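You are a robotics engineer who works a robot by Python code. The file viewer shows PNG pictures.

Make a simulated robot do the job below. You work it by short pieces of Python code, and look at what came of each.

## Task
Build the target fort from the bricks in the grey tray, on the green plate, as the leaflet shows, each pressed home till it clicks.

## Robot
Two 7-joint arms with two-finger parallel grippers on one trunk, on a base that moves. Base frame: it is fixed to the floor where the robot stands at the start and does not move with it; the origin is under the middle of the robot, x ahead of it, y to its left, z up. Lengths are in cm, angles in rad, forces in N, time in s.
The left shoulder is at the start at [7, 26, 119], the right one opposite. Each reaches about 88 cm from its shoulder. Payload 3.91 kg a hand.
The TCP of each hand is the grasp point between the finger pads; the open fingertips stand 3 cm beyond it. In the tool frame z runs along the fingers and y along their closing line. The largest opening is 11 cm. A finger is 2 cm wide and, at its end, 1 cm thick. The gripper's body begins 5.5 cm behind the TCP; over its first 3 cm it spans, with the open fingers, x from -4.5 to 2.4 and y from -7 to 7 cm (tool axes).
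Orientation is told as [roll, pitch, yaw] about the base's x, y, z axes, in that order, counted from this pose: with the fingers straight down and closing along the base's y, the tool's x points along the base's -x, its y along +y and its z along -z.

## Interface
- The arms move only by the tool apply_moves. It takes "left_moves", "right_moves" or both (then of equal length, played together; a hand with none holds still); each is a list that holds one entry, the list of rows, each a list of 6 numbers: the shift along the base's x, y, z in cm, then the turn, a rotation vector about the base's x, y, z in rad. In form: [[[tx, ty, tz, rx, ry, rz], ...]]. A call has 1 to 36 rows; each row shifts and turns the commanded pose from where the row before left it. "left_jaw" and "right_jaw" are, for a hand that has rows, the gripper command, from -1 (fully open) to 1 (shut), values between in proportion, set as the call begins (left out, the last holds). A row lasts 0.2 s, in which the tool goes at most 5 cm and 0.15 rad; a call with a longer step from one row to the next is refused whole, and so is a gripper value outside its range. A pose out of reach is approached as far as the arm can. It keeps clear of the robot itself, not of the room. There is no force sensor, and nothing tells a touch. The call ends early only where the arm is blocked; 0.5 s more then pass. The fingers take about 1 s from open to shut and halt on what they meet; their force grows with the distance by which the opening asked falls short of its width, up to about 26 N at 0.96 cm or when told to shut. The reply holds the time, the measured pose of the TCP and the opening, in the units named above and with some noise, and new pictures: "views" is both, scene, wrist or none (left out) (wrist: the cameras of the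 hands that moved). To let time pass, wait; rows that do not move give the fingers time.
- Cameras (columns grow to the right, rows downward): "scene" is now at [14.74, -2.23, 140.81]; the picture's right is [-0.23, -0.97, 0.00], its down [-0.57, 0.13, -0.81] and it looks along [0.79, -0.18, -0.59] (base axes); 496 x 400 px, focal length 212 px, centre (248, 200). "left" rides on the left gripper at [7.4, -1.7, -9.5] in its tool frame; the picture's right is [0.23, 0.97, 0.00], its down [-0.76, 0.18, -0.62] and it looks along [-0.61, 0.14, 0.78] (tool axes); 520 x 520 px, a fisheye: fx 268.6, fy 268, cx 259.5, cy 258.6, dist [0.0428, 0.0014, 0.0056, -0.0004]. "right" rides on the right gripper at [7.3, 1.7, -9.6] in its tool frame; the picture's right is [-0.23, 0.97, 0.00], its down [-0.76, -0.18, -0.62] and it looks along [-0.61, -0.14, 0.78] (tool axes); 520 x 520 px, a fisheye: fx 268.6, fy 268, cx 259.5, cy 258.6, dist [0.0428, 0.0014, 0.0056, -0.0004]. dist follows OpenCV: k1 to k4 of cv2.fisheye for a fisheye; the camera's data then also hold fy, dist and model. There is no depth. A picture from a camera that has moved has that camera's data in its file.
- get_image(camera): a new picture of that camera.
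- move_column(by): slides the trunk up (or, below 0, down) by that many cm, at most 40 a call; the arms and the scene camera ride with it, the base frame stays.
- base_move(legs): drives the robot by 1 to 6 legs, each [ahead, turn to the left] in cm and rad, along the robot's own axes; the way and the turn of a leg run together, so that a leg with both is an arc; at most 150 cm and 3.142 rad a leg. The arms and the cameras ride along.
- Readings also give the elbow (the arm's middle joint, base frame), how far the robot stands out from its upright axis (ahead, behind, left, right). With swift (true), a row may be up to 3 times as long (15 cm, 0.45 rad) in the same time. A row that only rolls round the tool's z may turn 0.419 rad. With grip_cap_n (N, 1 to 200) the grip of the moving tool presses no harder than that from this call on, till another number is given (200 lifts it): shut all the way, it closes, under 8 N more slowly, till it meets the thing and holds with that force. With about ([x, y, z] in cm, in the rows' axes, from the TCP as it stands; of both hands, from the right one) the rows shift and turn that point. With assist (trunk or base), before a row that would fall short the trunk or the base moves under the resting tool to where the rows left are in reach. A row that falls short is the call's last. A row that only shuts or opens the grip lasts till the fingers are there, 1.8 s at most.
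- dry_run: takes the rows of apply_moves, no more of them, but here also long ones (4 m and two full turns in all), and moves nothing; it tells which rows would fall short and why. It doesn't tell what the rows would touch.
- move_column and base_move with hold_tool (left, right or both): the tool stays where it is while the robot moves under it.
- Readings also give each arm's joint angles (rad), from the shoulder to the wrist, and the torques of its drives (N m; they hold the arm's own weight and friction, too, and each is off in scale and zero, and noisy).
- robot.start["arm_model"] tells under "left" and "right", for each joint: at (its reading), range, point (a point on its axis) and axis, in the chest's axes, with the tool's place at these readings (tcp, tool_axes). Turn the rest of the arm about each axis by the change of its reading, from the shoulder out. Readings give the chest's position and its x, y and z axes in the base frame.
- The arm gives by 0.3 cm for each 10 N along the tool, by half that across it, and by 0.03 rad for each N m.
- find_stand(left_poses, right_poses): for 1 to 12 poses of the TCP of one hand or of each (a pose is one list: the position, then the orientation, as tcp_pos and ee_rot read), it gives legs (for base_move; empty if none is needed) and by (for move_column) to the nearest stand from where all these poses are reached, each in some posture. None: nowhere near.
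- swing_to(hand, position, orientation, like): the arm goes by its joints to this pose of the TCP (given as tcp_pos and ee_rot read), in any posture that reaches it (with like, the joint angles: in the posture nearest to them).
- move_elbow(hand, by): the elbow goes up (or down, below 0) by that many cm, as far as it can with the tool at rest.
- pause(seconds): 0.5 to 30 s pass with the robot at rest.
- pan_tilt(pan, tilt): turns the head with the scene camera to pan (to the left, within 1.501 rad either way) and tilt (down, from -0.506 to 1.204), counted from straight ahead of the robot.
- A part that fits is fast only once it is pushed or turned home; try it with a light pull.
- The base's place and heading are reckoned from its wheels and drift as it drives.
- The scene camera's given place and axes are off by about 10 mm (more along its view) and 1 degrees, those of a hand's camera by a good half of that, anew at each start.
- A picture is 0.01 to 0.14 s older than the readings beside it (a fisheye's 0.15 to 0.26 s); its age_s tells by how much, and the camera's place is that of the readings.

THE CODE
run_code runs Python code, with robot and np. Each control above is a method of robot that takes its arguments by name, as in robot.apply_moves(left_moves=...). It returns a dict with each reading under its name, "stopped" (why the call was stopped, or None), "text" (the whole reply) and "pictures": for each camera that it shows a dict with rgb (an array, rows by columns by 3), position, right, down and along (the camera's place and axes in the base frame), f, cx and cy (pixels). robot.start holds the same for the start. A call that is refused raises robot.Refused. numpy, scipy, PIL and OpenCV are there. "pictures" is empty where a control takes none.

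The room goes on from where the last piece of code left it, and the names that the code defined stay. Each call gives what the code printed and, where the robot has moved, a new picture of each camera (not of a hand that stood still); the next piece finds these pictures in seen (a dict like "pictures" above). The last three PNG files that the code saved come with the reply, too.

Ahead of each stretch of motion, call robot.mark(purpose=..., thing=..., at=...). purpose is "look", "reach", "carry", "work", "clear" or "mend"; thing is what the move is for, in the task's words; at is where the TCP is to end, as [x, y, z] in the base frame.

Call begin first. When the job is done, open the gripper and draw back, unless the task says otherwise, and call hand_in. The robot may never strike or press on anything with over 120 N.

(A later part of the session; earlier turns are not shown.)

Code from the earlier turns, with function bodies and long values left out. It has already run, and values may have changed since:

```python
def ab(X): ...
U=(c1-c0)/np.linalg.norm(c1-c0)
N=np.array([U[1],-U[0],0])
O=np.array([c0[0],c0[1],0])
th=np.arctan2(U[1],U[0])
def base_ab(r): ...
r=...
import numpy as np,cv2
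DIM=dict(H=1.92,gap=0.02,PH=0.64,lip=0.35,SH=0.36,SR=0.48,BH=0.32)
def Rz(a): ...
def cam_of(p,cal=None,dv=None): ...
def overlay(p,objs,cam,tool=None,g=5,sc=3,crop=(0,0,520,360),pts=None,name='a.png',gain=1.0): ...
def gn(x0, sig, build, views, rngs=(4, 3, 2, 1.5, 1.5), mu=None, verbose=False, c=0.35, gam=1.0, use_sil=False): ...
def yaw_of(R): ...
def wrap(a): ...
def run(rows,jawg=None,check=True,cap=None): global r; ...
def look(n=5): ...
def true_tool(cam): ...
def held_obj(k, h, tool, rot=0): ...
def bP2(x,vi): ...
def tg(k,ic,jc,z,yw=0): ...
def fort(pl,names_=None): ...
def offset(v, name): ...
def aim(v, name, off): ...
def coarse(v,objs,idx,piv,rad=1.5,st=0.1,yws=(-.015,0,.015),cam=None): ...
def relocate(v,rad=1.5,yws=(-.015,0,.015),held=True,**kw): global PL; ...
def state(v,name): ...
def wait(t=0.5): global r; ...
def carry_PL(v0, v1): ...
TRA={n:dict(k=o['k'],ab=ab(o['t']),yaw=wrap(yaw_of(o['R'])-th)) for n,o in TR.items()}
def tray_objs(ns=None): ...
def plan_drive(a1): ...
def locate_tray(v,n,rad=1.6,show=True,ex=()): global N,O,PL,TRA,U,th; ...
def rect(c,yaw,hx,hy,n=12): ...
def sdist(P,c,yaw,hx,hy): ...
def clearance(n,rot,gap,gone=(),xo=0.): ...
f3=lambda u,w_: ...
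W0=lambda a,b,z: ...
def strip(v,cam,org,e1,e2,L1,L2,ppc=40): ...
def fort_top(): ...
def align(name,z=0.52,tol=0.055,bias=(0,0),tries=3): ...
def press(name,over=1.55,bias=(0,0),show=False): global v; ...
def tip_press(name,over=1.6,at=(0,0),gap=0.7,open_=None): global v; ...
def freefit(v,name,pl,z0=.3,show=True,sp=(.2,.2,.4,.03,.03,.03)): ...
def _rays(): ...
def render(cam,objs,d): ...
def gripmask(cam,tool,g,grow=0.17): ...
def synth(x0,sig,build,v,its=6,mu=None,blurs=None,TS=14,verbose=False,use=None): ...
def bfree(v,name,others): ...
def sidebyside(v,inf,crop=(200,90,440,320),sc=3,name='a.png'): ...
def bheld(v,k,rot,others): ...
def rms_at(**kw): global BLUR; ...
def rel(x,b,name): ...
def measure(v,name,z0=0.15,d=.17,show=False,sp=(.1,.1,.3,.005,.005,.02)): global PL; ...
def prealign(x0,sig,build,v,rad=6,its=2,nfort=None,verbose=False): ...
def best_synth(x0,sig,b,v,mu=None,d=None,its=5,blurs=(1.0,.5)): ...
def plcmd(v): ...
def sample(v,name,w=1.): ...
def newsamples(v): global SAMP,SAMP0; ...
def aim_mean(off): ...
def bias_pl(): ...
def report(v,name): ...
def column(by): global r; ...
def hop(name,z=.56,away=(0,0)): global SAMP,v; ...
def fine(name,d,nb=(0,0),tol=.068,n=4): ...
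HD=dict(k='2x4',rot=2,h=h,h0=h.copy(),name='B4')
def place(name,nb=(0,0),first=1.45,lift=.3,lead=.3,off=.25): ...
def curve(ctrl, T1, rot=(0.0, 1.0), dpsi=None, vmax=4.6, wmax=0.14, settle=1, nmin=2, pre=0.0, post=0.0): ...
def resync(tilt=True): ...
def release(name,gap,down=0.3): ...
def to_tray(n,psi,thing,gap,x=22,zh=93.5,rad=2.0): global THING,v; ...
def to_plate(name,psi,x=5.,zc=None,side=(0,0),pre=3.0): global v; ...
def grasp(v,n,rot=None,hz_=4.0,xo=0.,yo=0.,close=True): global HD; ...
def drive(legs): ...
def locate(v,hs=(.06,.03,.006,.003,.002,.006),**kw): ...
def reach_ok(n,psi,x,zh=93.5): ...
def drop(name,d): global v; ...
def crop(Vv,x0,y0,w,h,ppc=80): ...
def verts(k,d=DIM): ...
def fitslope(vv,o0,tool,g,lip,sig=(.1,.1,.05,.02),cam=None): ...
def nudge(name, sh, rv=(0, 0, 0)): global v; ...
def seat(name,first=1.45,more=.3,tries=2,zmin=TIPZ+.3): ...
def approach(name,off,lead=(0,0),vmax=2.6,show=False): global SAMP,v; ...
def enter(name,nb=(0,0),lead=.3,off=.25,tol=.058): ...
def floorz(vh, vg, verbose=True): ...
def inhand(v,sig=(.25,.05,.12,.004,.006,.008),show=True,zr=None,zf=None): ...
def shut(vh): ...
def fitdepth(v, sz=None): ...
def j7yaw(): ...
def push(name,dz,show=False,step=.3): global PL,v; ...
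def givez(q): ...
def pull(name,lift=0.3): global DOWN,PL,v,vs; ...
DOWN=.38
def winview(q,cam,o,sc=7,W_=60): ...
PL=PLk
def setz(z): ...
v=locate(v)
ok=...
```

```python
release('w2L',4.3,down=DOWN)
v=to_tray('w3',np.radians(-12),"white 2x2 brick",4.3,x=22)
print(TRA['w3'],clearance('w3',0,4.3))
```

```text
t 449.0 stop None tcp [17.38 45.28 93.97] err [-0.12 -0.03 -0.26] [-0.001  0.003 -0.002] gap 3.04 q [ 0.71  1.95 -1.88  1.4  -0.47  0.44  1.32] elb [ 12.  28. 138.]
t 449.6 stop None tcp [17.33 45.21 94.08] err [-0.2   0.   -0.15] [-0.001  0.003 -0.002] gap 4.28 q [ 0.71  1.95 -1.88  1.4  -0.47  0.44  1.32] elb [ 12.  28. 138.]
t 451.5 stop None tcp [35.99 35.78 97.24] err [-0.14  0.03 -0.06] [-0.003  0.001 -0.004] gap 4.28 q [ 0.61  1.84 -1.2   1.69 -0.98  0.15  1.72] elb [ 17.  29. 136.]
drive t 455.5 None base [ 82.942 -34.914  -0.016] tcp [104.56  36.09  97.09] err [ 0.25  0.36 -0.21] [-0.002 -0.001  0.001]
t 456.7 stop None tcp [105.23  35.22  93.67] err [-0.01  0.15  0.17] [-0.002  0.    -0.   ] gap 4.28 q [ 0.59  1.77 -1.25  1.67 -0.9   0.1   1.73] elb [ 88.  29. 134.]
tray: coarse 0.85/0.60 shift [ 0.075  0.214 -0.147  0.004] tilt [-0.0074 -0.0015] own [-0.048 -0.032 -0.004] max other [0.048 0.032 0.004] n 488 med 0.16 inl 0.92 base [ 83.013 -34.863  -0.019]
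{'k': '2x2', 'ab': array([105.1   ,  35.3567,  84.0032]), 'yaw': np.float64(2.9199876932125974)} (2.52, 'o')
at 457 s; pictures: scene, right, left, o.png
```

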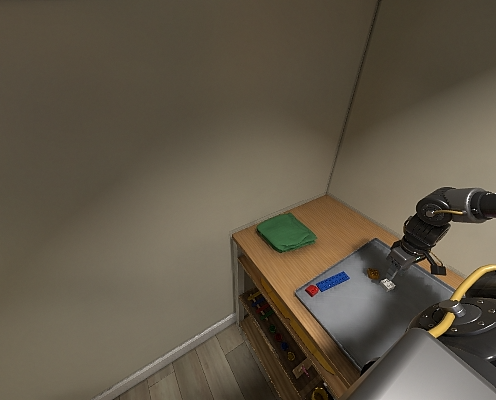

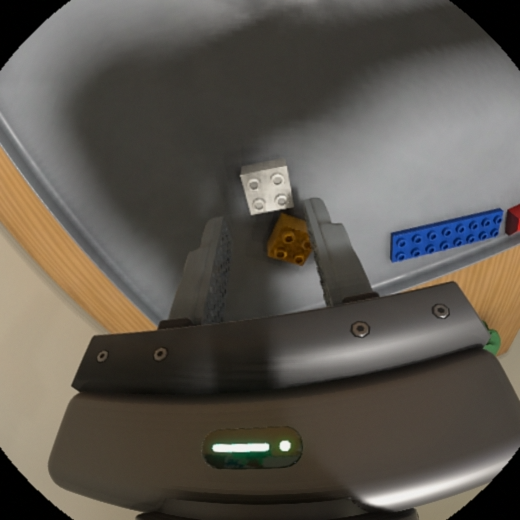

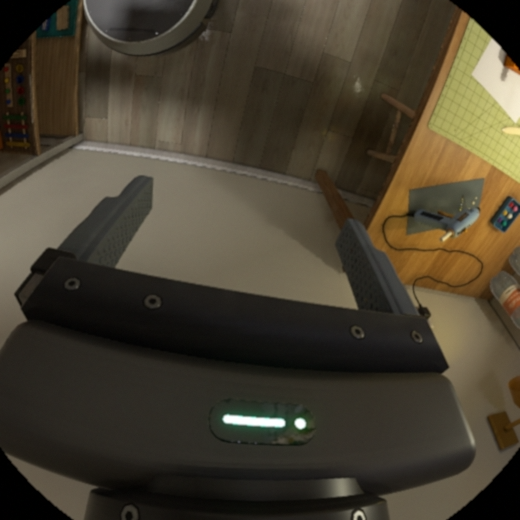

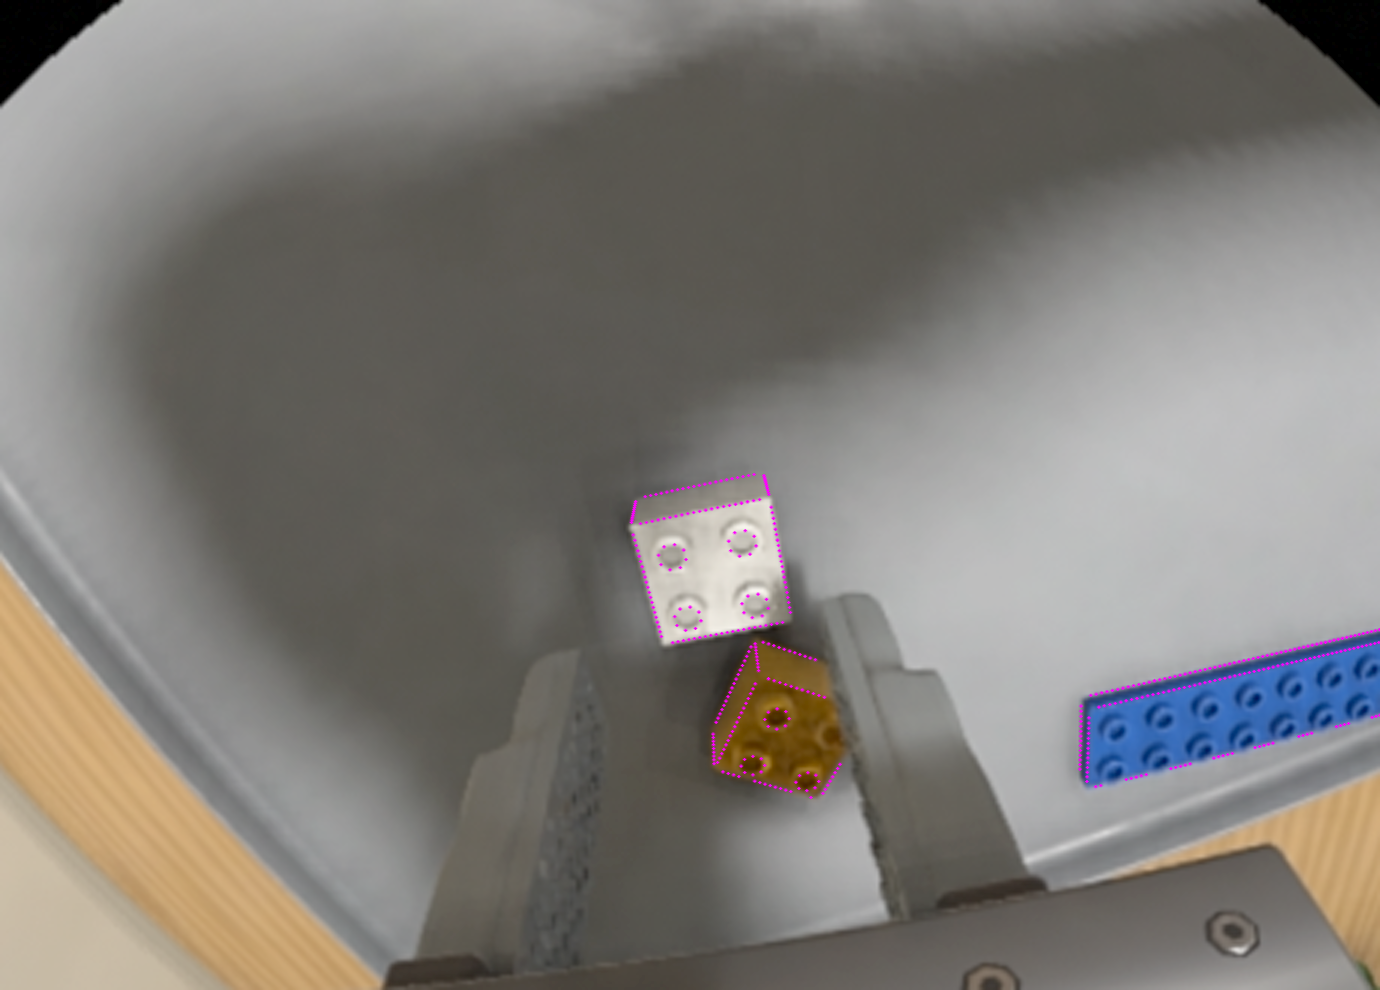

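```python
v=grasp(v,'w3',0,hz_=3.98,xo=0.0)
```

```text
grasp shift [ 0.04  0.14 -5.47] turn -0.011 rot 2
t 457.9 stop None tcp [105.31  35.43  88.01] err [ 0.21  0.1  -0.02] [-0.002  0.001  0.005] gap 4.28 q [ 0.54  1.67 -1.33  1.58 -0.79  0.08  1.73] elb [ 89.  29. 131.]
t 459.0 stop None tcp [105.23  35.53  87.96] err [ 0.2  -0.03 -0.07] [-0.002  0.001  0.005] gap 3.08 q [ 0.54  1.67 -1.33  1.59 -0.78  0.08  1.73] elb [ 89.  30. 131.]
floor: edges [0.11  0.114 3.83 ] sd 0.067 n 189 render [0.077 0.091 3.949] sd 0.042
in hand: by readings 3.762 floor 3.83 edges [ 0.    -0.008  3.912 -0.    -0.003 -0.001] sd z 0.045 n 136 med 0.22 inl 0.87 | render [ 0.049 -0.008  3.833 -0.001 -0.012  0.006] rms 0.053 gap 3.08
at 459 s; pictures: scene, right, h.png
```

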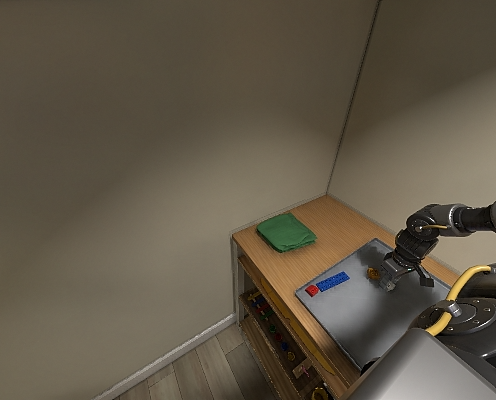

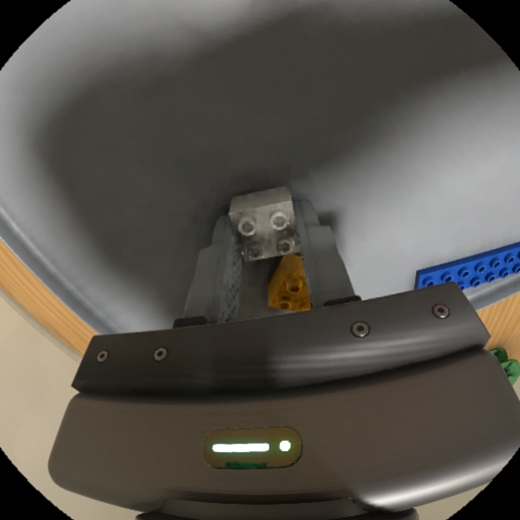

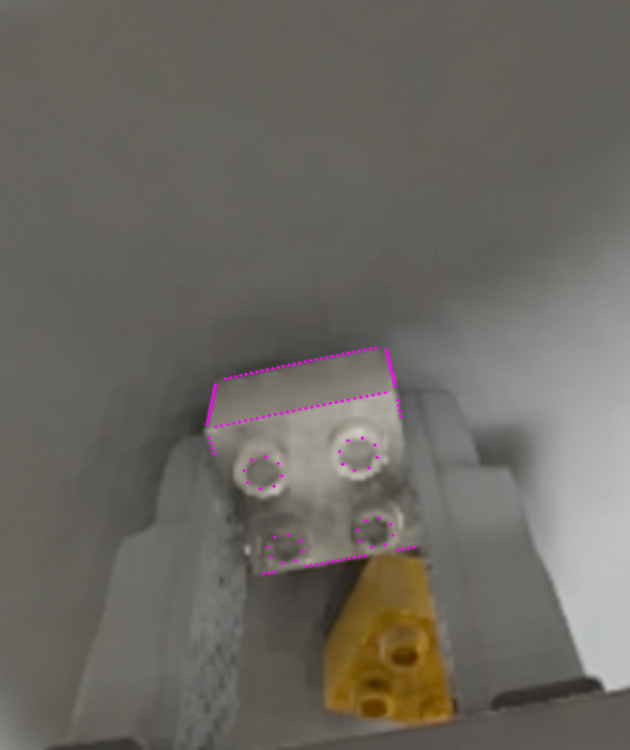

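```python
v=to_plate('w2R',0.,side=(.6,0))
```

```text
t 461.3 stop None tcp [85.58 44.6  98.6 ] err [-0.13  0.05  0.09] [ 0.001 -0.    -0.003] gap 3.08 q [ 0.66  2.04 -1.76  1.47 -0.55  0.45  1.31] elb [ 80.  26. 141.]
drive t 466.2 None base [  3.467 -34.725   0.026] tcp [ 9.19 44.38 98.41] err [-0.56 -0.06 -0.1 ] [-0.003 -0.002 -0.011]
t 466.8 tcp [ 9.16 44.38 98.41] err [-0.59 -0.08 -0.1 ]
coarse [-0.5  0.8] 0 score 0.80 next 0.56
  locate: plate [12.92 38.96 84.36] -0.092 tilt [-0.003 -0.   ] held [ 0.04  -0.013  3.839  0.    -0.012  0.002] studs 24 0.40 rms 0.0552 step 0.001
  free fit of the grip [-0.031 -0.026  3.949  0.001 -0.013  0.002]
  offset [-1.63   0.758  4.489] yaw 0.0108 tilt [ 0.0094 -0.0077] | cmd-true z 0.06 torq [-2.17, 20.72, 3.43, -3.48, -0.12, -0.1, 0.05]
at 467 s; pictures: scene, right, left, o.png
```

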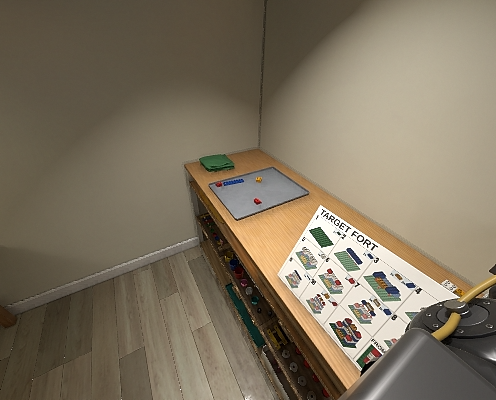

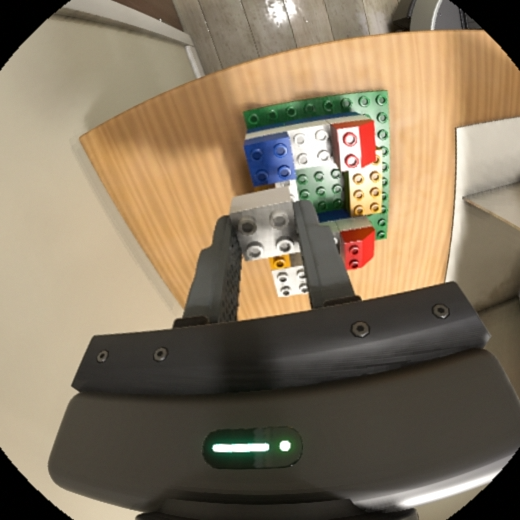

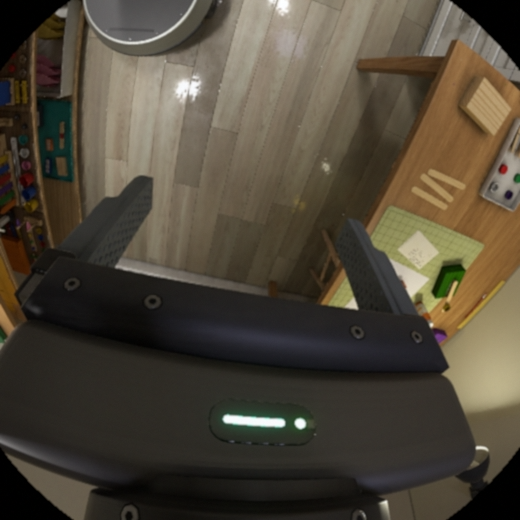

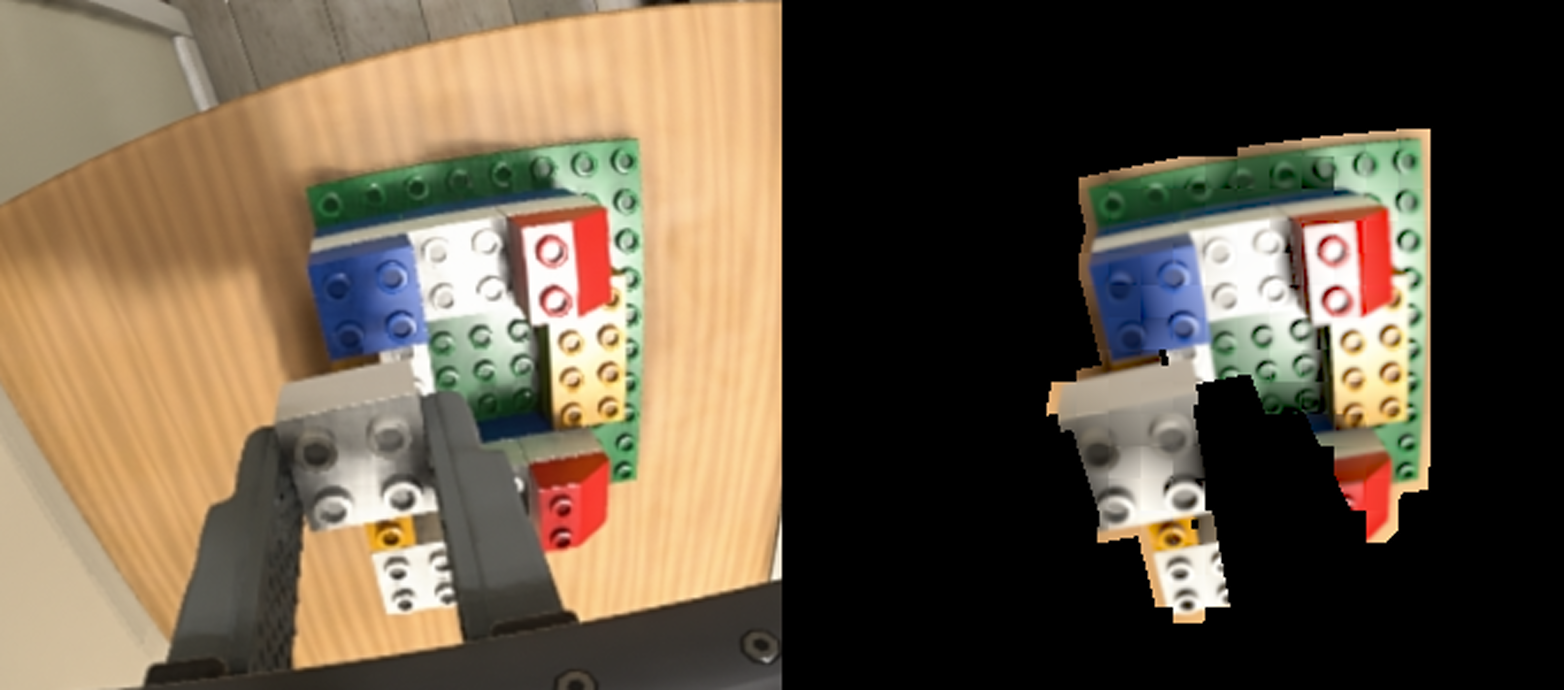

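```python
setz(3.85);v=locate(v)
d,ok=enter('w2R',nb=(-1,0),lead=.4);print(ok)
```

```text
locate: plate [12.92 38.96 84.36] -0.092 tilt [-0.003 -0.   ] held [ 0.027 -0.016  3.858  0.    -0.012  0.002] studs 24 0.37 rms 0.0551 step 0.001
  samples [([1.643, -0.761, -4.47], -0.0109)]
t 468.1 stop None tcp [ 7.43 43.43 94.92] err [0.01 0.07 0.16] [-0.004 -0.    -0.007] gap 3.08 q [ 0.74  2.   -1.92  1.48 -0.46  0.39  1.33] elb [  2.  27. 139.]
  locate: plate [12.88 38.96 84.35] -0.091 tilt [-0.004 -0.003] held [ 0.024 -0.007  3.857 -0.002 -0.013  0.004] studs 14 0.20 rms 0.0588 step 0.001
  free fit of the grip [-0.035 -0.022  3.955 -0.001 -0.013  0.003]
  samples [([1.647, -0.752, -4.47], -0.009)]
  samples [([1.647, -0.752, -4.47], -0.009), ([1.734, -0.768, -4.477], -0.0106)]
  >> w2R: off [0.158 0.005 0.757] yaw -0.0003 tilt [ 0.011 -0.005] | give 0.05 J2 20.0 | grip z 3.857
t 468.7 stop None tcp [ 7.69 43.38 94.54] err [ 0.05  0.18 -0.02] [-0.003  0.001 -0.008] gap 3.08 q [ 0.75  2.   -1.92  1.47 -0.46  0.39  1.34] elb [  3.  27. 139.]
  locate: plate [12.91 39.07 84.45] -0.092 tilt [-0.002 -0.002] held [ 0.022 -0.009  3.858 -0.001 -0.013  0.004] studs 15 0.24 rms 0.0586 step 0.002
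  samples [([1.647, -0.752, -4.47], -0.009), ([1.734, -0.768, -4.477], -0.0106), ([1.715, -0.702, -4.448], -0.0097)]
  >> w2R: off [ 0.006 -0.059  0.533] yaw -0.0004 tilt [ 0.011 -0.005] | give -0.01 J2 19.7 | grip z 3.858
t 469.4 stop None tcp [ 7.69 43.39 94.56] err [ 0.04  0.2  -0.02] [-0.003  0.001 -0.008] gap 3.08 q [ 0.75  2.   -1.92  1.48 -0.46  0.39  1.34] elb [  3.  27. 139.]
  locate: plate [12.92 39.07 84.44] -0.092 tilt [-0.003 -0.002] held [ 0.024 -0.012  3.858 -0.001 -0.012  0.005] studs 16 0.24 rms 0.0585 step 0.001
  samples [([1.647, -0.752, -4.47], -0.009), ([1.734, -0.768, -4.477], -0.0106), ([1.715, -0.702, -4.448], -0.0097), ([1.704, -0.688, -4.453], -0.0086)]
  >> w2R: off [ 0.021 -0.044  0.551] yaw -0.0013 tilt [ 0.011 -0.007] | give -0.01 J2 19.6 | grip z 3.858
column t 470.2 None chest 129.89 -> 129.29 [-80.3, 13.7] tcp [ 7.59 43.3  94.33] err [-0.09  0.22  0.33]
  locate: plate [12.85 39.   84.38] -0.092 tilt [-0.004 -0.003] held [ 0.023 -0.01   3.857 -0.001 -0.013  0.005] studs 14 0.22 rms 0.0587 step 0.002
  >> w2R: off [ 0.02  -0.016  0.302] yaw -0.0021 tilt [ 0.012 -0.01 ] | give 0.30 J2 17.1 | grip z 3.857
True
at 470 s; pictures: scene, right, left
```

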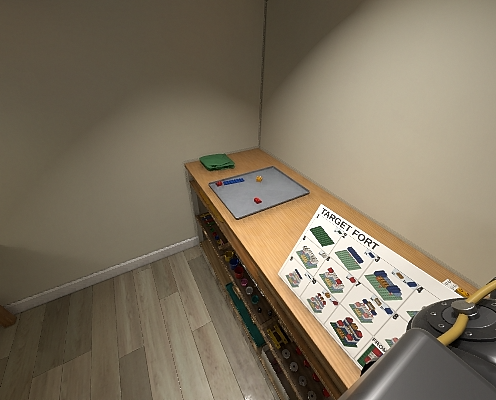

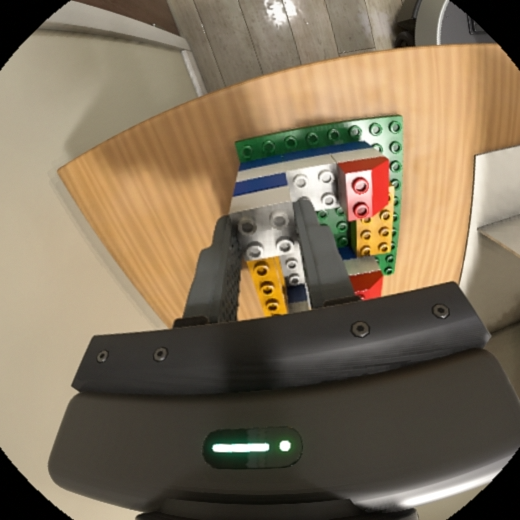

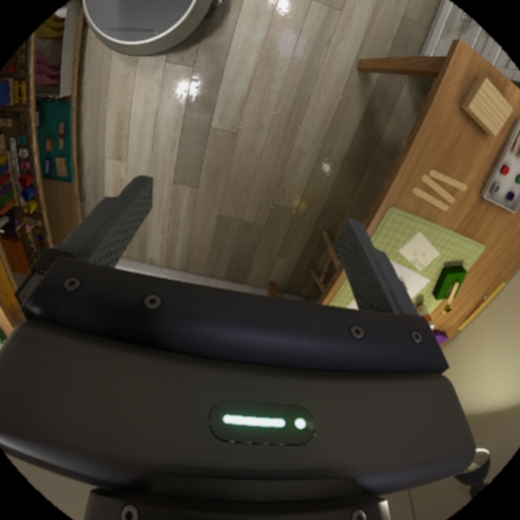

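```python
ok=seat('w2R',1.0,tries=1);print(ok)
if ok: ok=pull('w2R');print(ok)
print(TRA['P'],[clearance('P',0,g) for g in (3.9,4.2)],np.degrees(TRA['P']['yaw']))
```

```text
t 471.5 stop None tcp [ 7.66 43.45 94.04] err [0.05 0.13 1.04] [-0.007 -0.002 -0.011] gap 3.08 q [ 0.75  1.99 -1.93  1.46 -0.45  0.4   1.34] elb [  2.  27. 138.]
  locate: plate [12.81 38.96 84.41] -0.092 tilt [-0.004 -0.001] held [-0.05  -0.025  3.923  0.    -0.024  0.009] studs 14 0.15 rms 0.0595 step 0.001
  hand sank 0.285
  >> w2R: off [-0.052  0.014 -0.048] yaw -0.0058 tilt [ 0.024 -0.012] | give 1.03 J2 10.7 | grip z 3.923
True
t 472.8 stop None tcp [ 7.64 43.57 94.23] err [ 0.1   0.02 -0.1 ] [-0.005  0.002 -0.008] gap 3.08 q [ 0.74  2.   -1.91  1.48 -0.47  0.39  1.33] elb [  3.  26. 138.]
  locate: plate [12.87 39.18 84.72] -0.09 tilt [ 0.001 -0.012] held [-0.054 -0.026  3.925  0.001 -0.025  0.008] studs 14 0.11 rms 0.0593 step 0.001
  >> w2R: off [-0.056  0.013 -0.036] yaw -0.0064 tilt [ 0.032 -0.009] | give -0.05 J2 20.3 | grip z 3.925
  pull: hand rose 0.26, piece over its seat -0.036 (free give -0.01)
True
{'k': '2x8', 'ab': array([116.4698,  21.0044,  84.0032]), 'yaw': np.float64(-1.7262955420443706)} [(0.76, 'rim'), (0.61, 'rim')] -98.9094487513912
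at 473 s; pictures: scene
```

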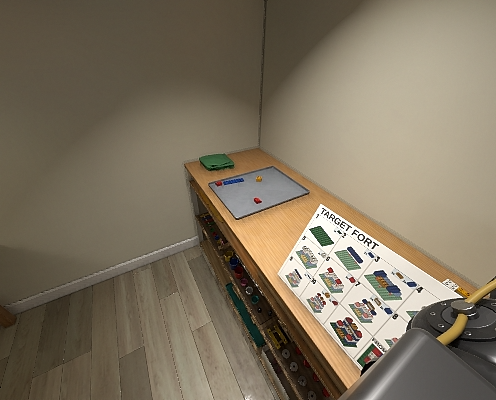

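```python
print([(x,reach_ok('P',np.radians(81),x)) for x in (26,29)])
release('w2R',4.0,down=DOWN)
v=to_tray('P',np.radians(81),"blue 2x8 plate",4.0,x=28,zh=92.5)
print(TRA['P'],clearance('P',0,4.0))
```

```text
[(26, 'every row is in reach'), (29, 'every row is in reach')]
t 473.3 stop None tcp [ 7.64 43.42 93.96] err [ 0.02  0.15 -0.04] [-0.003 -0.002 -0.006] gap 3.08 q [ 0.75  2.   -1.92  1.47 -0.46  0.39  1.34] elb [  2.  27. 138.]
t 474.1 stop None tcp [ 7.65 43.44 93.94] err [ 0.04  0.14 -0.06] [-0.003 -0.002 -0.006] gap 4.04 q [ 0.75  2.   -1.92  1.47 -0.46  0.39  1.34] elb [  2.  27. 138.]
t 477.3 stop None tcp [30.09 35.62 97.25] err [-0.04 -0.02 -0.05] [-0.004  0.001  0.   ] gap 4.04 q [ 0.22  1.85 -0.91  1.66 -0.88  0.22  0.14] elb [ 12.  28. 138.]
drive t 481.7 None base [ 90.2   -34.835  -0.031] tcp [112.96  36.56  97.28] err [-0.09  0.38 -0.02] [-0.002  0.006  0.008]
t 483.4 stop None tcp [116.31  20.84  92.51] err [-0.23  0.04  0.01] [-0.004 -0.001  0.006] gap 4.04 q [ 0.21  1.62 -0.7   2.07 -1.12 -0.18  0.56] elb [ 97.  29. 130.]
tray: coarse 0.84/0.69 shift [ 0.26   1.473  0.079 -0.015] tilt [-0.0023  0.0014] own [ 0.117 -0.108  0.013] max other [0.117 0.108 0.013] n 565 med 0.23 inl 0.85 base [ 88.285 -33.371  -0.017]
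{'k': '2x8', 'ab': array([116.5056,  21.1595,  84.2286]), 'yaw': np.float64(-1.713381011554315)} (0.68, 'rim')
at 483 s; pictures: scene, right, left, o.png
```

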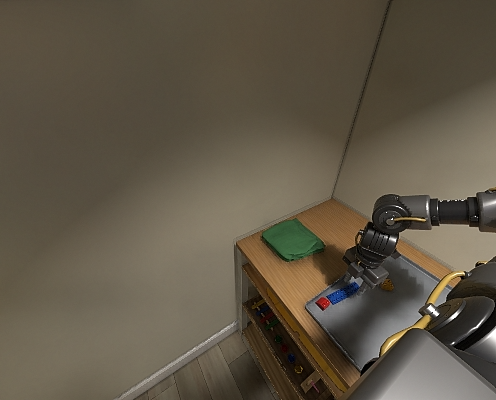

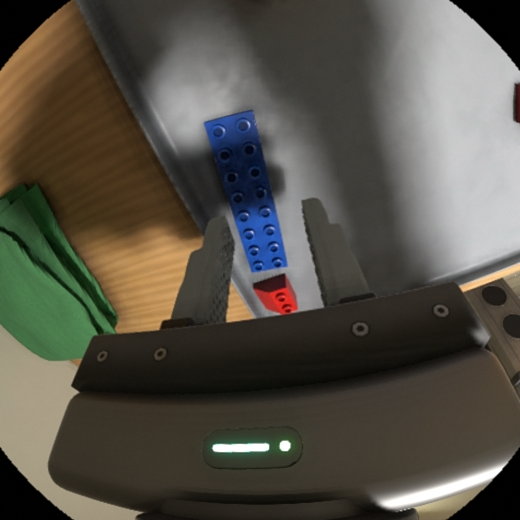

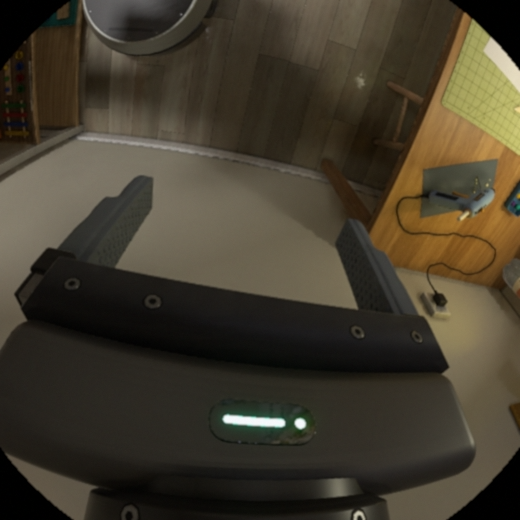

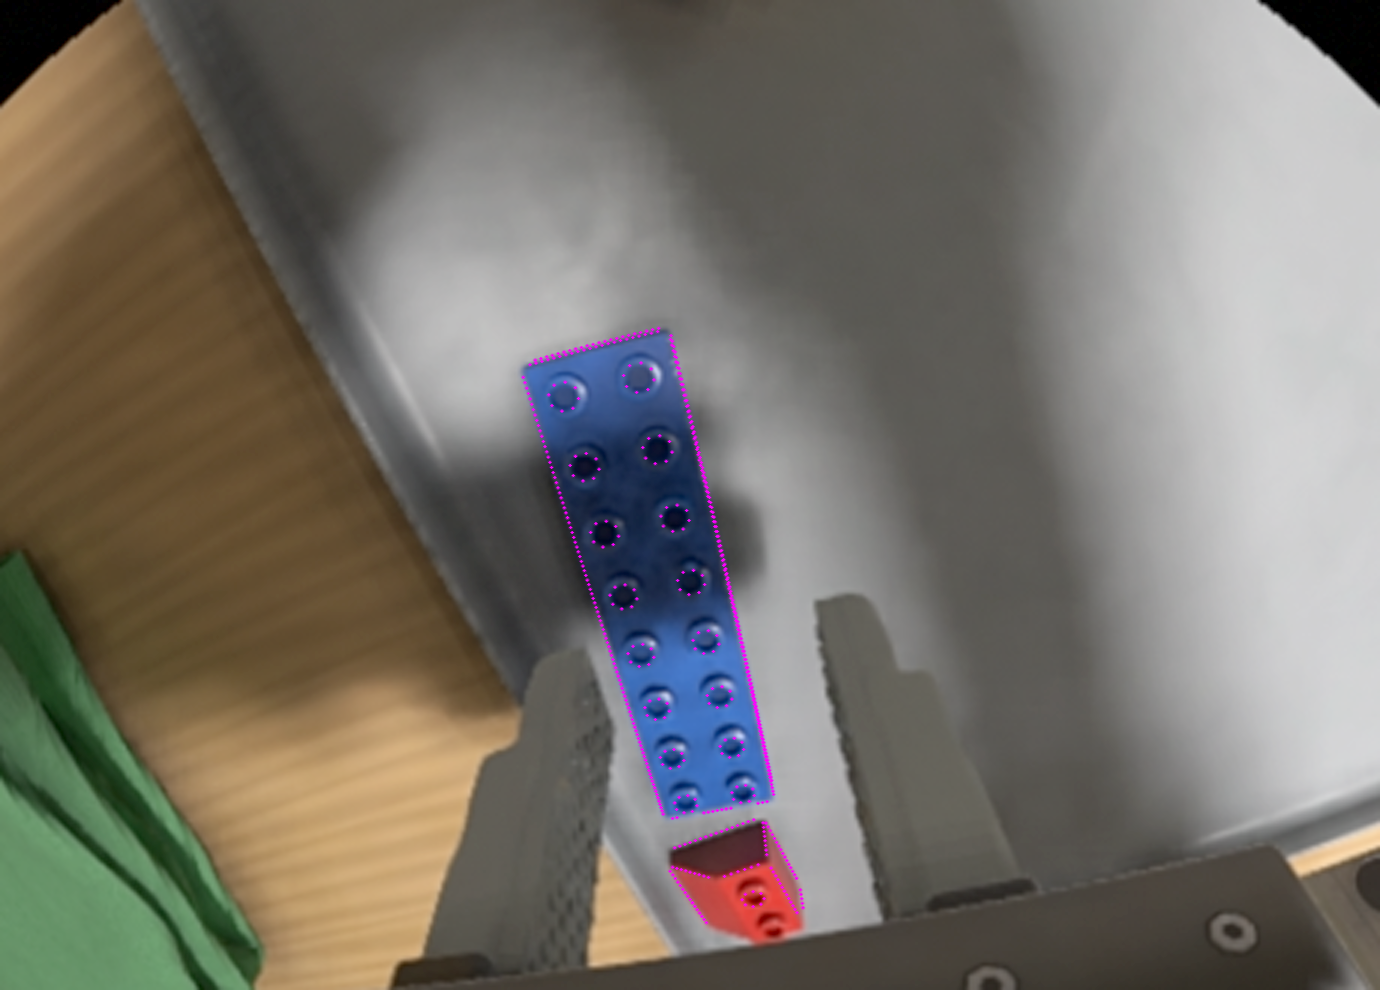

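```python
def turn_table(piv,dy):
    global O,U,N,th,PL
    ob=dict(zip(TRA,tray_objs()))
    sh=lambda X:piv+Rz(dy)@(X-piv)
    Oz=sh(O+[0,0,piv[2]]);O=np.r_[Oz[:2],0];U=Rz(dy)@U;N=Rz(dy)@N;th=th+dy;PL=np.r_[sh(PL[:3]),PL[3]+dy]
    for n in ('P','r1'): TRA[n].update(ab=ab(ob[n]['t']),yaw=wrap(yaw_of(ob[n]['R'])-th))
turn_table(v['obj']['t'].copy(),0.012)
print(TRA,base_ab(r))
vP=v
grasp(v,'P',0,hz_=3.3,xo=0.05,close=False);wait()
q=look();o=vP['obj']
def b(x,vi):
    cam=cam_of(q,dv=np.r_[0,0,0,x[4:6],0]);return cam,[dict(k='2x8',t=o['t']+x[:3],R=Rz(x[3])@o['R'])],[0],DIM,true_tool(cam),q['g']
x,inf=gn(np.zeros(6),[.3,.3,.2,.01,.005,.005],b,[q],rngs=(5,4,3,2,1.5));cam,ob,_,_,tool,g=b(x,0)
print('plate in tool',tool[1].T@(ob[0]['t']-tool[0]),inf['sd'].round(3),inf['inl'])
overlay(q,ob,cam,tool,g,3,(120,60,400,330),name='o.png',gain=1.4)
```

```text
{'P': {'k': '2x8', 'ab': array([116.5056,  21.1595,  84.15  ]), 'yaw': np.float64(-1.7253810115543151)}, 'o': {'k': '2x2', 'ab': array([110.3701,  35.4784,  84.2286]), 'yaw': np.float64(-2.3569013251631814)}, 'r1': {'k': 'slope', 'ab': array([118.0487,  11.9133,  84.15  ]), 'yaw': np.float64(0.06699495857083404)}, 'r3': {'k': 'slope', 'ab': array([91.9298, 22.7018, 84.2286]), 'yaw': np.float64(-1.5603570154598365)}} [ 88.9409 -33.7061  -0.0287]
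grasp shift [ 0.64  1.21 -4.86] turn -0.006 rot 2
t 485.3 stop None tcp [116.45  21.25  87.63] err [-0.26  0.04 -0.01] [-0.005 -0.001  0.012] gap 4.04 q [ 0.2   1.48 -0.71  1.96 -1.13 -0.27  0.49] elb [ 98.  30. 125.]
t 485.8 tcp [116.46  21.25  87.62] err [-0.25  0.05 -0.02]
plate in tool [-0.1146  0.0516  3.4548] [0.014 0.013 0.024 0.001 0.004 0.004] 0.8142857142857143
at 486 s; pictures: scene, right, o.png
```

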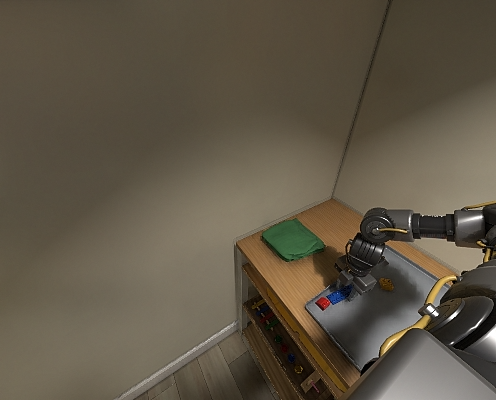

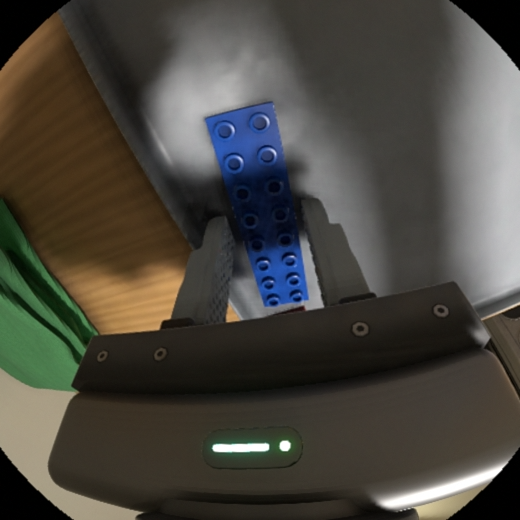

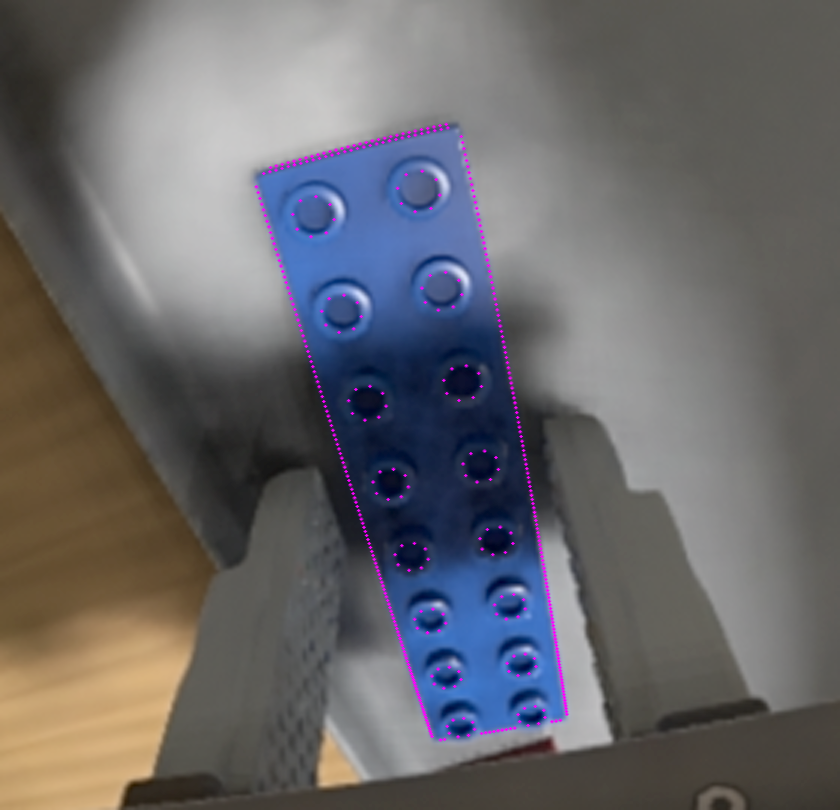

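```python
run([[0,0,-.17,0,0,0]],check=False)
run([[0.]*6],jawg=0,check=False);v=look()
cam=cam_of(v);tool=true_tool(cam)
def b(x,vi): return cam,[held_obj('2x8',x,tool,HD['rot'])],[0],DIM,tool,v['g']+.1
x0=np.array([-.11,-.02,3.29,0,-.005,0.])
x,inf=gn(x0,(.25,.05,.15,.004,.01,.008),b,[v],rngs=(5,4,3,2,1.5,1.2));print(x.round(3),inf['sd'].round(3),inf['inl'])
x2,i2=synth(x,(.25,.05,.15,.004,.01,.008),b,v,its=5,mu=x0);print(x2.round(3),i2['sd'].round(3),i2['rms'])
overlay(v,b(x2,0)[1],cam,tool,v['g']+.1,3,(120,60,400,330),name='o.png',gain=1.4)
HD['h']=x2.copy();HD['h0']=x2.copy()
```

```text
t 486.3 stop None tcp [116.59  21.43  87.51] err [-0.04 -0.02  0.04] [-0.004 -0.001  0.012] gap 4.04 q [ 0.2   1.48 -0.71  1.95 -1.13 -0.27  0.49] elb [ 97.  30. 124.]
t 486.9 stop None tcp [116.59  21.44  87.52] err [-0.04 -0.03  0.05] [-0.006  0.001  0.012] gap 3.08 q [ 0.2   1.48 -0.71  1.95 -1.13 -0.27  0.49] elb [ 98.  30. 124.]
[-0.126 -0.014  3.263  0.    -0.003  0.004] [0.01  0.008 0.031 0.004 0.006 0.002] 0.8108974358974359
[-0.143 -0.01   3.291  0.005 -0.012  0.003] [0.004 0.003 0.006 0.002 0.001 0.   ] 0.059232487494115034
at 487 s; pictures: scene, right, o.png
```

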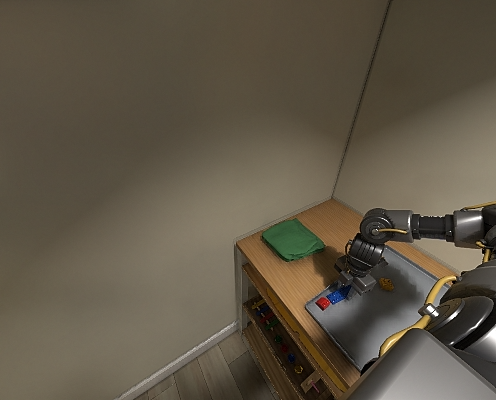

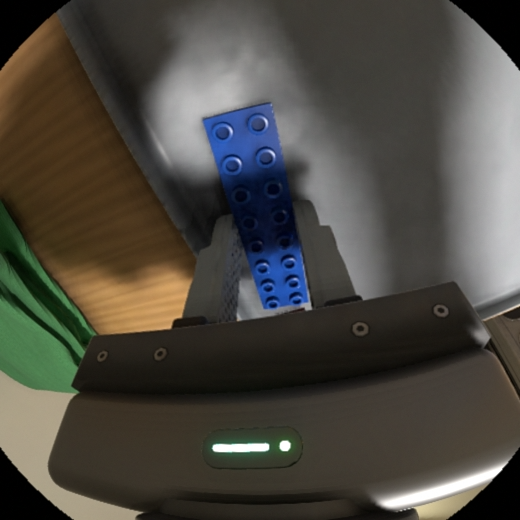

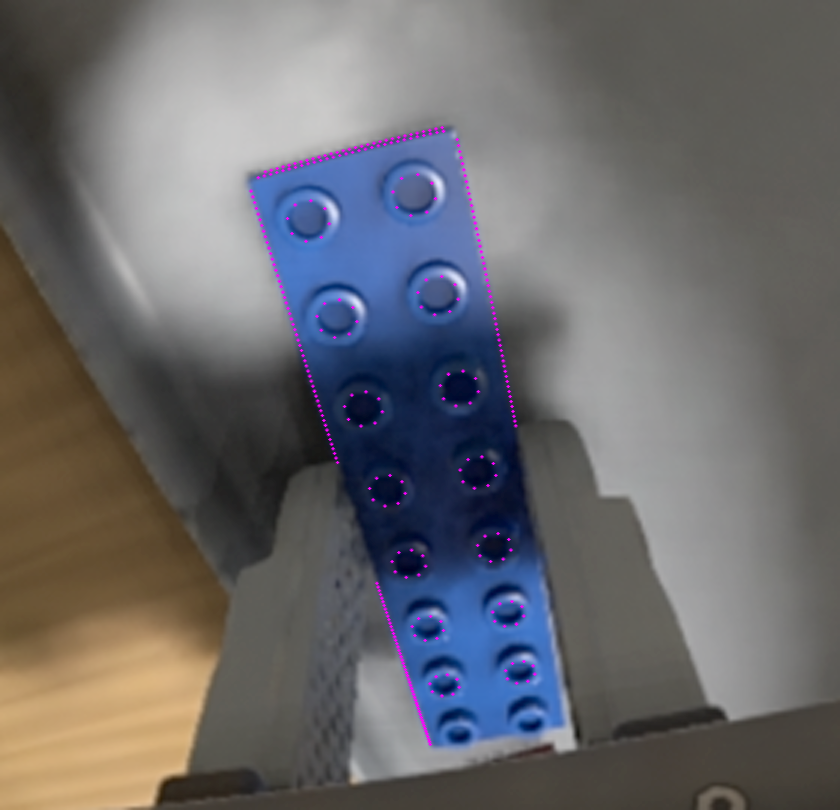

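```python
setz(3.28)
v=to_plate('roof',0.,pre=3.6)
```

```text
t 490.5 stop None tcp [91.21 45.06 99.81] err [-0.24 -0.1  -0.07] [ 0.003 -0.003 -0.003] gap 3.07 q [ 0.59  2.07 -1.69  1.51 -0.54  0.47  1.35] elb [ 85.  27. 142.]
drive t 495.0 None base [  6.769 -34.253   0.024] tcp [13.86 44.43 99.87] err [ 0.39  0.14 -0.01] [ 0.002 -0.003 -0.009]
t 495.5 tcp [13.58 44.36 99.82] err [ 0.11  0.04 -0.06]
coarse [ 0.6 -0.2] 0 score 0.77 next 0.53
  locate: plate [13.27 39.68 84.46] -0.084 tilt [-0.001  0.   ] held [-0.123 -0.016  3.27   0.009 -0.009  0.003] studs 22 0.33 rms 0.0620 step 0.001
  free fit of the grip [-0.107 -0.013  3.243  0.009 -0.005  0.004]
  offset [-0.995 -0.234  4.388] yaw 0.0054 tilt [ 0.012  -0.0087] | cmd-true z 0.08 torq [-2.18, 21.9, 3.67, -3.36, -0.21, -0.13, 0.01]
at 495 s; pictures: scene, right, left, o.png
```

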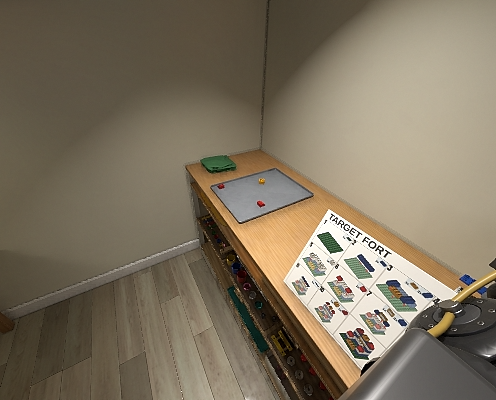

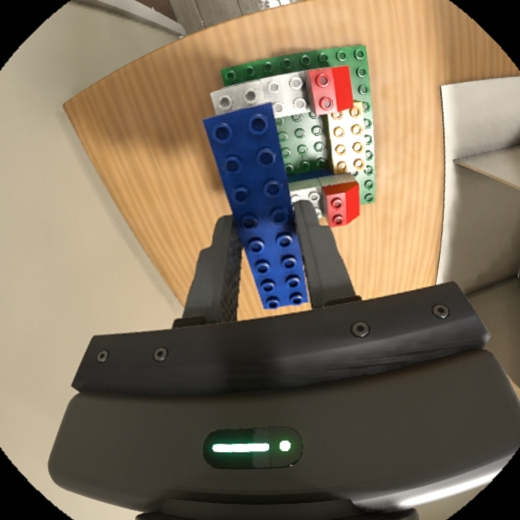

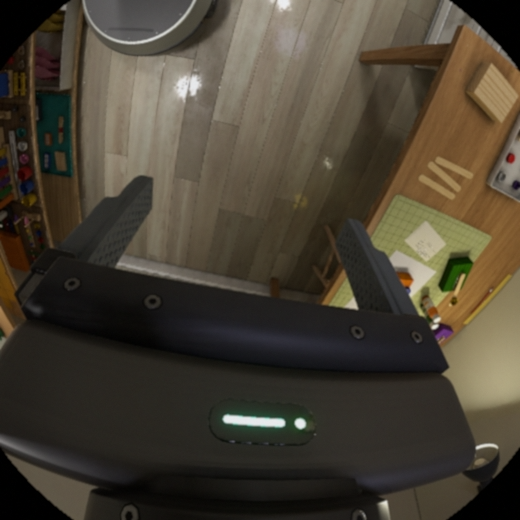

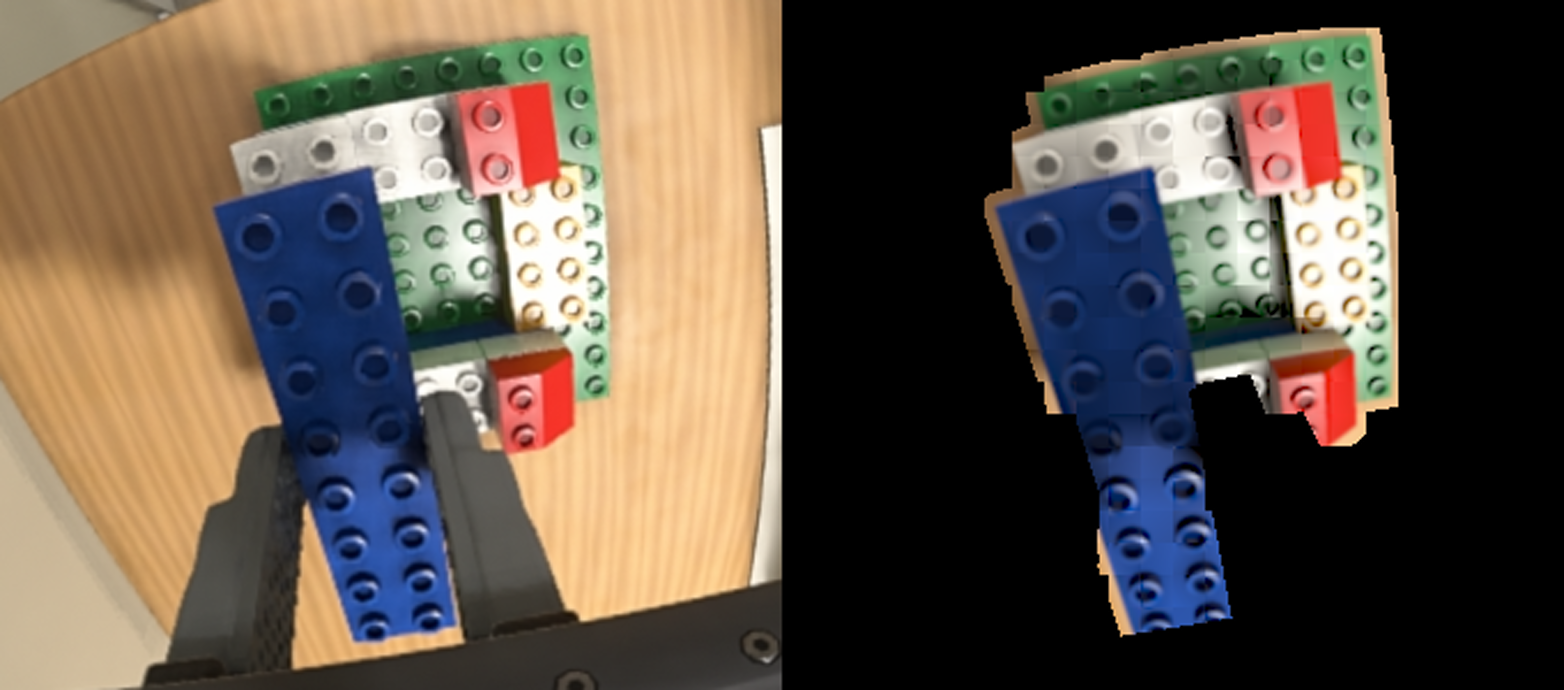

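```python
HD['h']=np.array([-.113,-.014,3.255,.008,-.007,.004]);HD['h0']=HD['h'].copy();v=locate(v)
d=approach('roof',np.r_[0,0,.7])
good=lambda d,dy:abs(d[0])<.055 and abs(d[1])+abs(dy)*5.6<.068
dy=offset(v,'roof')[1];n=3
while not good(d,dy) and n:
    d=hop('roof',z=.62);dy=offset(v,'roof')[1];n-=1
print(good(d,dy))
if good(d,dy): d,ok=drop('roof',d);print(ok)
```

```text
locate: plate [13.28 39.68 84.46] -0.084 tilt [-0.001  0.   ] held [-0.111 -0.015  3.25   0.01  -0.006  0.004] studs 22 0.34 rms 0.0619 step 0.001
  samples [([0.981, 0.234, -4.408], -0.005)]
t 496.9 stop None tcp [12.77 44.69 96.01] err [ 0.22 -0.03 -0.13] [ 0.002 -0.003 -0.004] gap 3.07 q [ 0.65  2.01 -1.81  1.47 -0.47  0.44  1.35] elb [  7.  27. 140.]
  locate: plate [13.27 39.82 84.32] -0.083 tilt [-0.004  0.   ] held [-0.115 -0.01   3.253  0.007 -0.007  0.004] studs 18 0.30 rms 0.0597 step 0.002
  free fit of the grip [-0.112 -0.009  3.248  0.006 -0.007  0.004]
  samples [([0.984, 0.239, -4.405], -0.0049)]
  samples [([0.984, 0.239, -4.405], -0.0049), ([0.983, 0.294, -4.459], -0.0077)]
  >> roof: off [-0.002 -0.061  0.752] yaw 0.0026 tilt [ 0.01  -0.009] | give -0.15 J2 21.4 | grip z 3.253
t 497.6 stop None tcp [12.77 44.71 95.98] err [ 0.21 -0.01 -0.04] [ 0.003 -0.001 -0.01 ] gap 3.07 q [ 0.65  2.01 -1.82  1.47 -0.47  0.44  1.36] elb [  7.  27. 140.]
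  locate: plate [13.19 39.78 84.45] -0.082 tilt [-0.003 -0.001] held [-0.115 -0.01   3.254  0.006 -0.007  0.004] studs 20 0.30 rms 0.0592 step 0.002
  samples [([0.984, 0.239, -4.405], -0.0049), ([0.983, 0.294, -4.459], -0.0077), ([0.997, 0.281, -4.508], 0.0001)]
  >> roof: off [-0.013 -0.006  0.686] yaw -0.0068 tilt [ 0.01  -0.008] | give -0.02 J2 20.4 | grip z 3.254
True
column t 498.5 None chest 129.4 -> 128.66 [-79.6, 14.4] tcp [12.58 44.58 95.58] err [-0.02 -0.01  0.27]
  locate: plate [13.24 39.79 84.5 ] -0.086 tilt [-0.005 -0.002] held [-0.115 -0.011  3.255  0.007 -0.006  0.004] studs 20 0.30 rms 0.0592 step 0.002
  >> roof: off [ 0.035 -0.015  0.314] yaw -0.0027 tilt [ 0.007 -0.012] | give 0.34 J2 17.5 | grip z 3.255
True
at 499 s; pictures: scene, right, left
```

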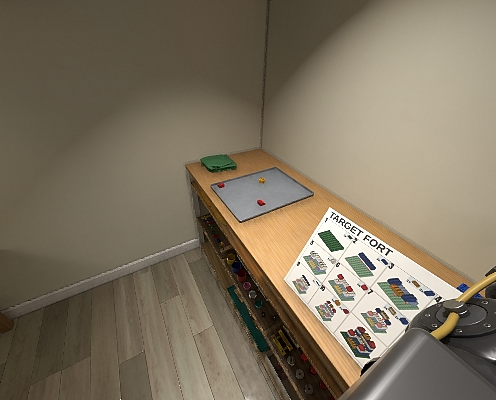

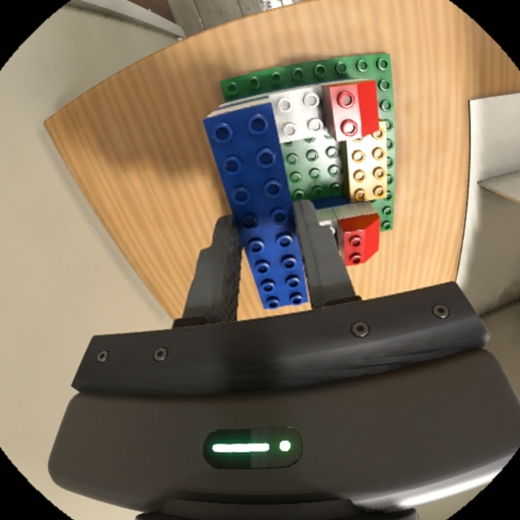

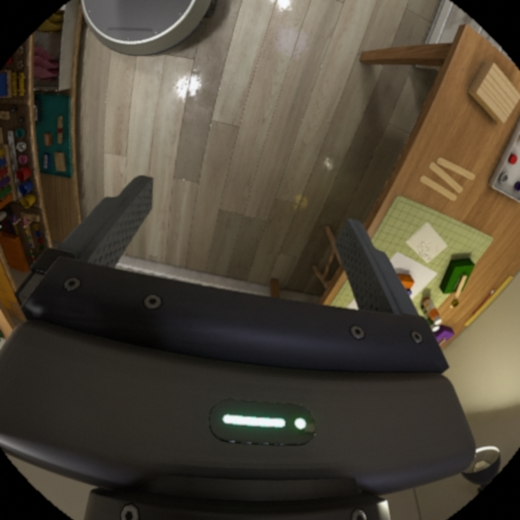

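```python
def push(name,dz,show=False,step=.3,hs=(.04,.03,.05,.005,.008,.006)):
    global v,PL
    n=int(np.ceil(dz/step));run([[0,0,-dz/n,0,0,0]]*n+[[0.]*6]*2,check=False)
    z0=v['tool'][0][2]-PL[2]
    v=locate(look(),hs=hs,show=show);HD['h0']=HD['h'].copy();print('  hand sank %.3f'%(z0-(v['tool'][0][2]-PL[2])));return report(v,name)
d=push('roof',1.4,hs=(.1,.03,.2,.01,.01,.006),show=True)
```

```text
t 500.2 stop None tcp [12.59 44.53 94.95] err [-0.04  0.03  1.04] [-0.006 -0.012 -0.012] gap 3.09 q [ 0.66  2.   -1.84  1.46 -0.45  0.43  1.36] elb [  7.  28. 138.]
  locate: plate [13.27 39.74 84.34] -0.087 tilt [-0.004 -0.002] held [-0.139 -0.024  2.537  0.04   0.001  0.001] studs 24 0.34 rms 0.0603 step 0.006
  hand sank 0.832
  >> roof: off [ 0.035 -0.002  0.201] yaw -0.0021 tilt [ 0.007 -0.052] | give 0.93 J2 12.3 | grip z 2.537
at 500 s; pictures: scene, right, o.png
```

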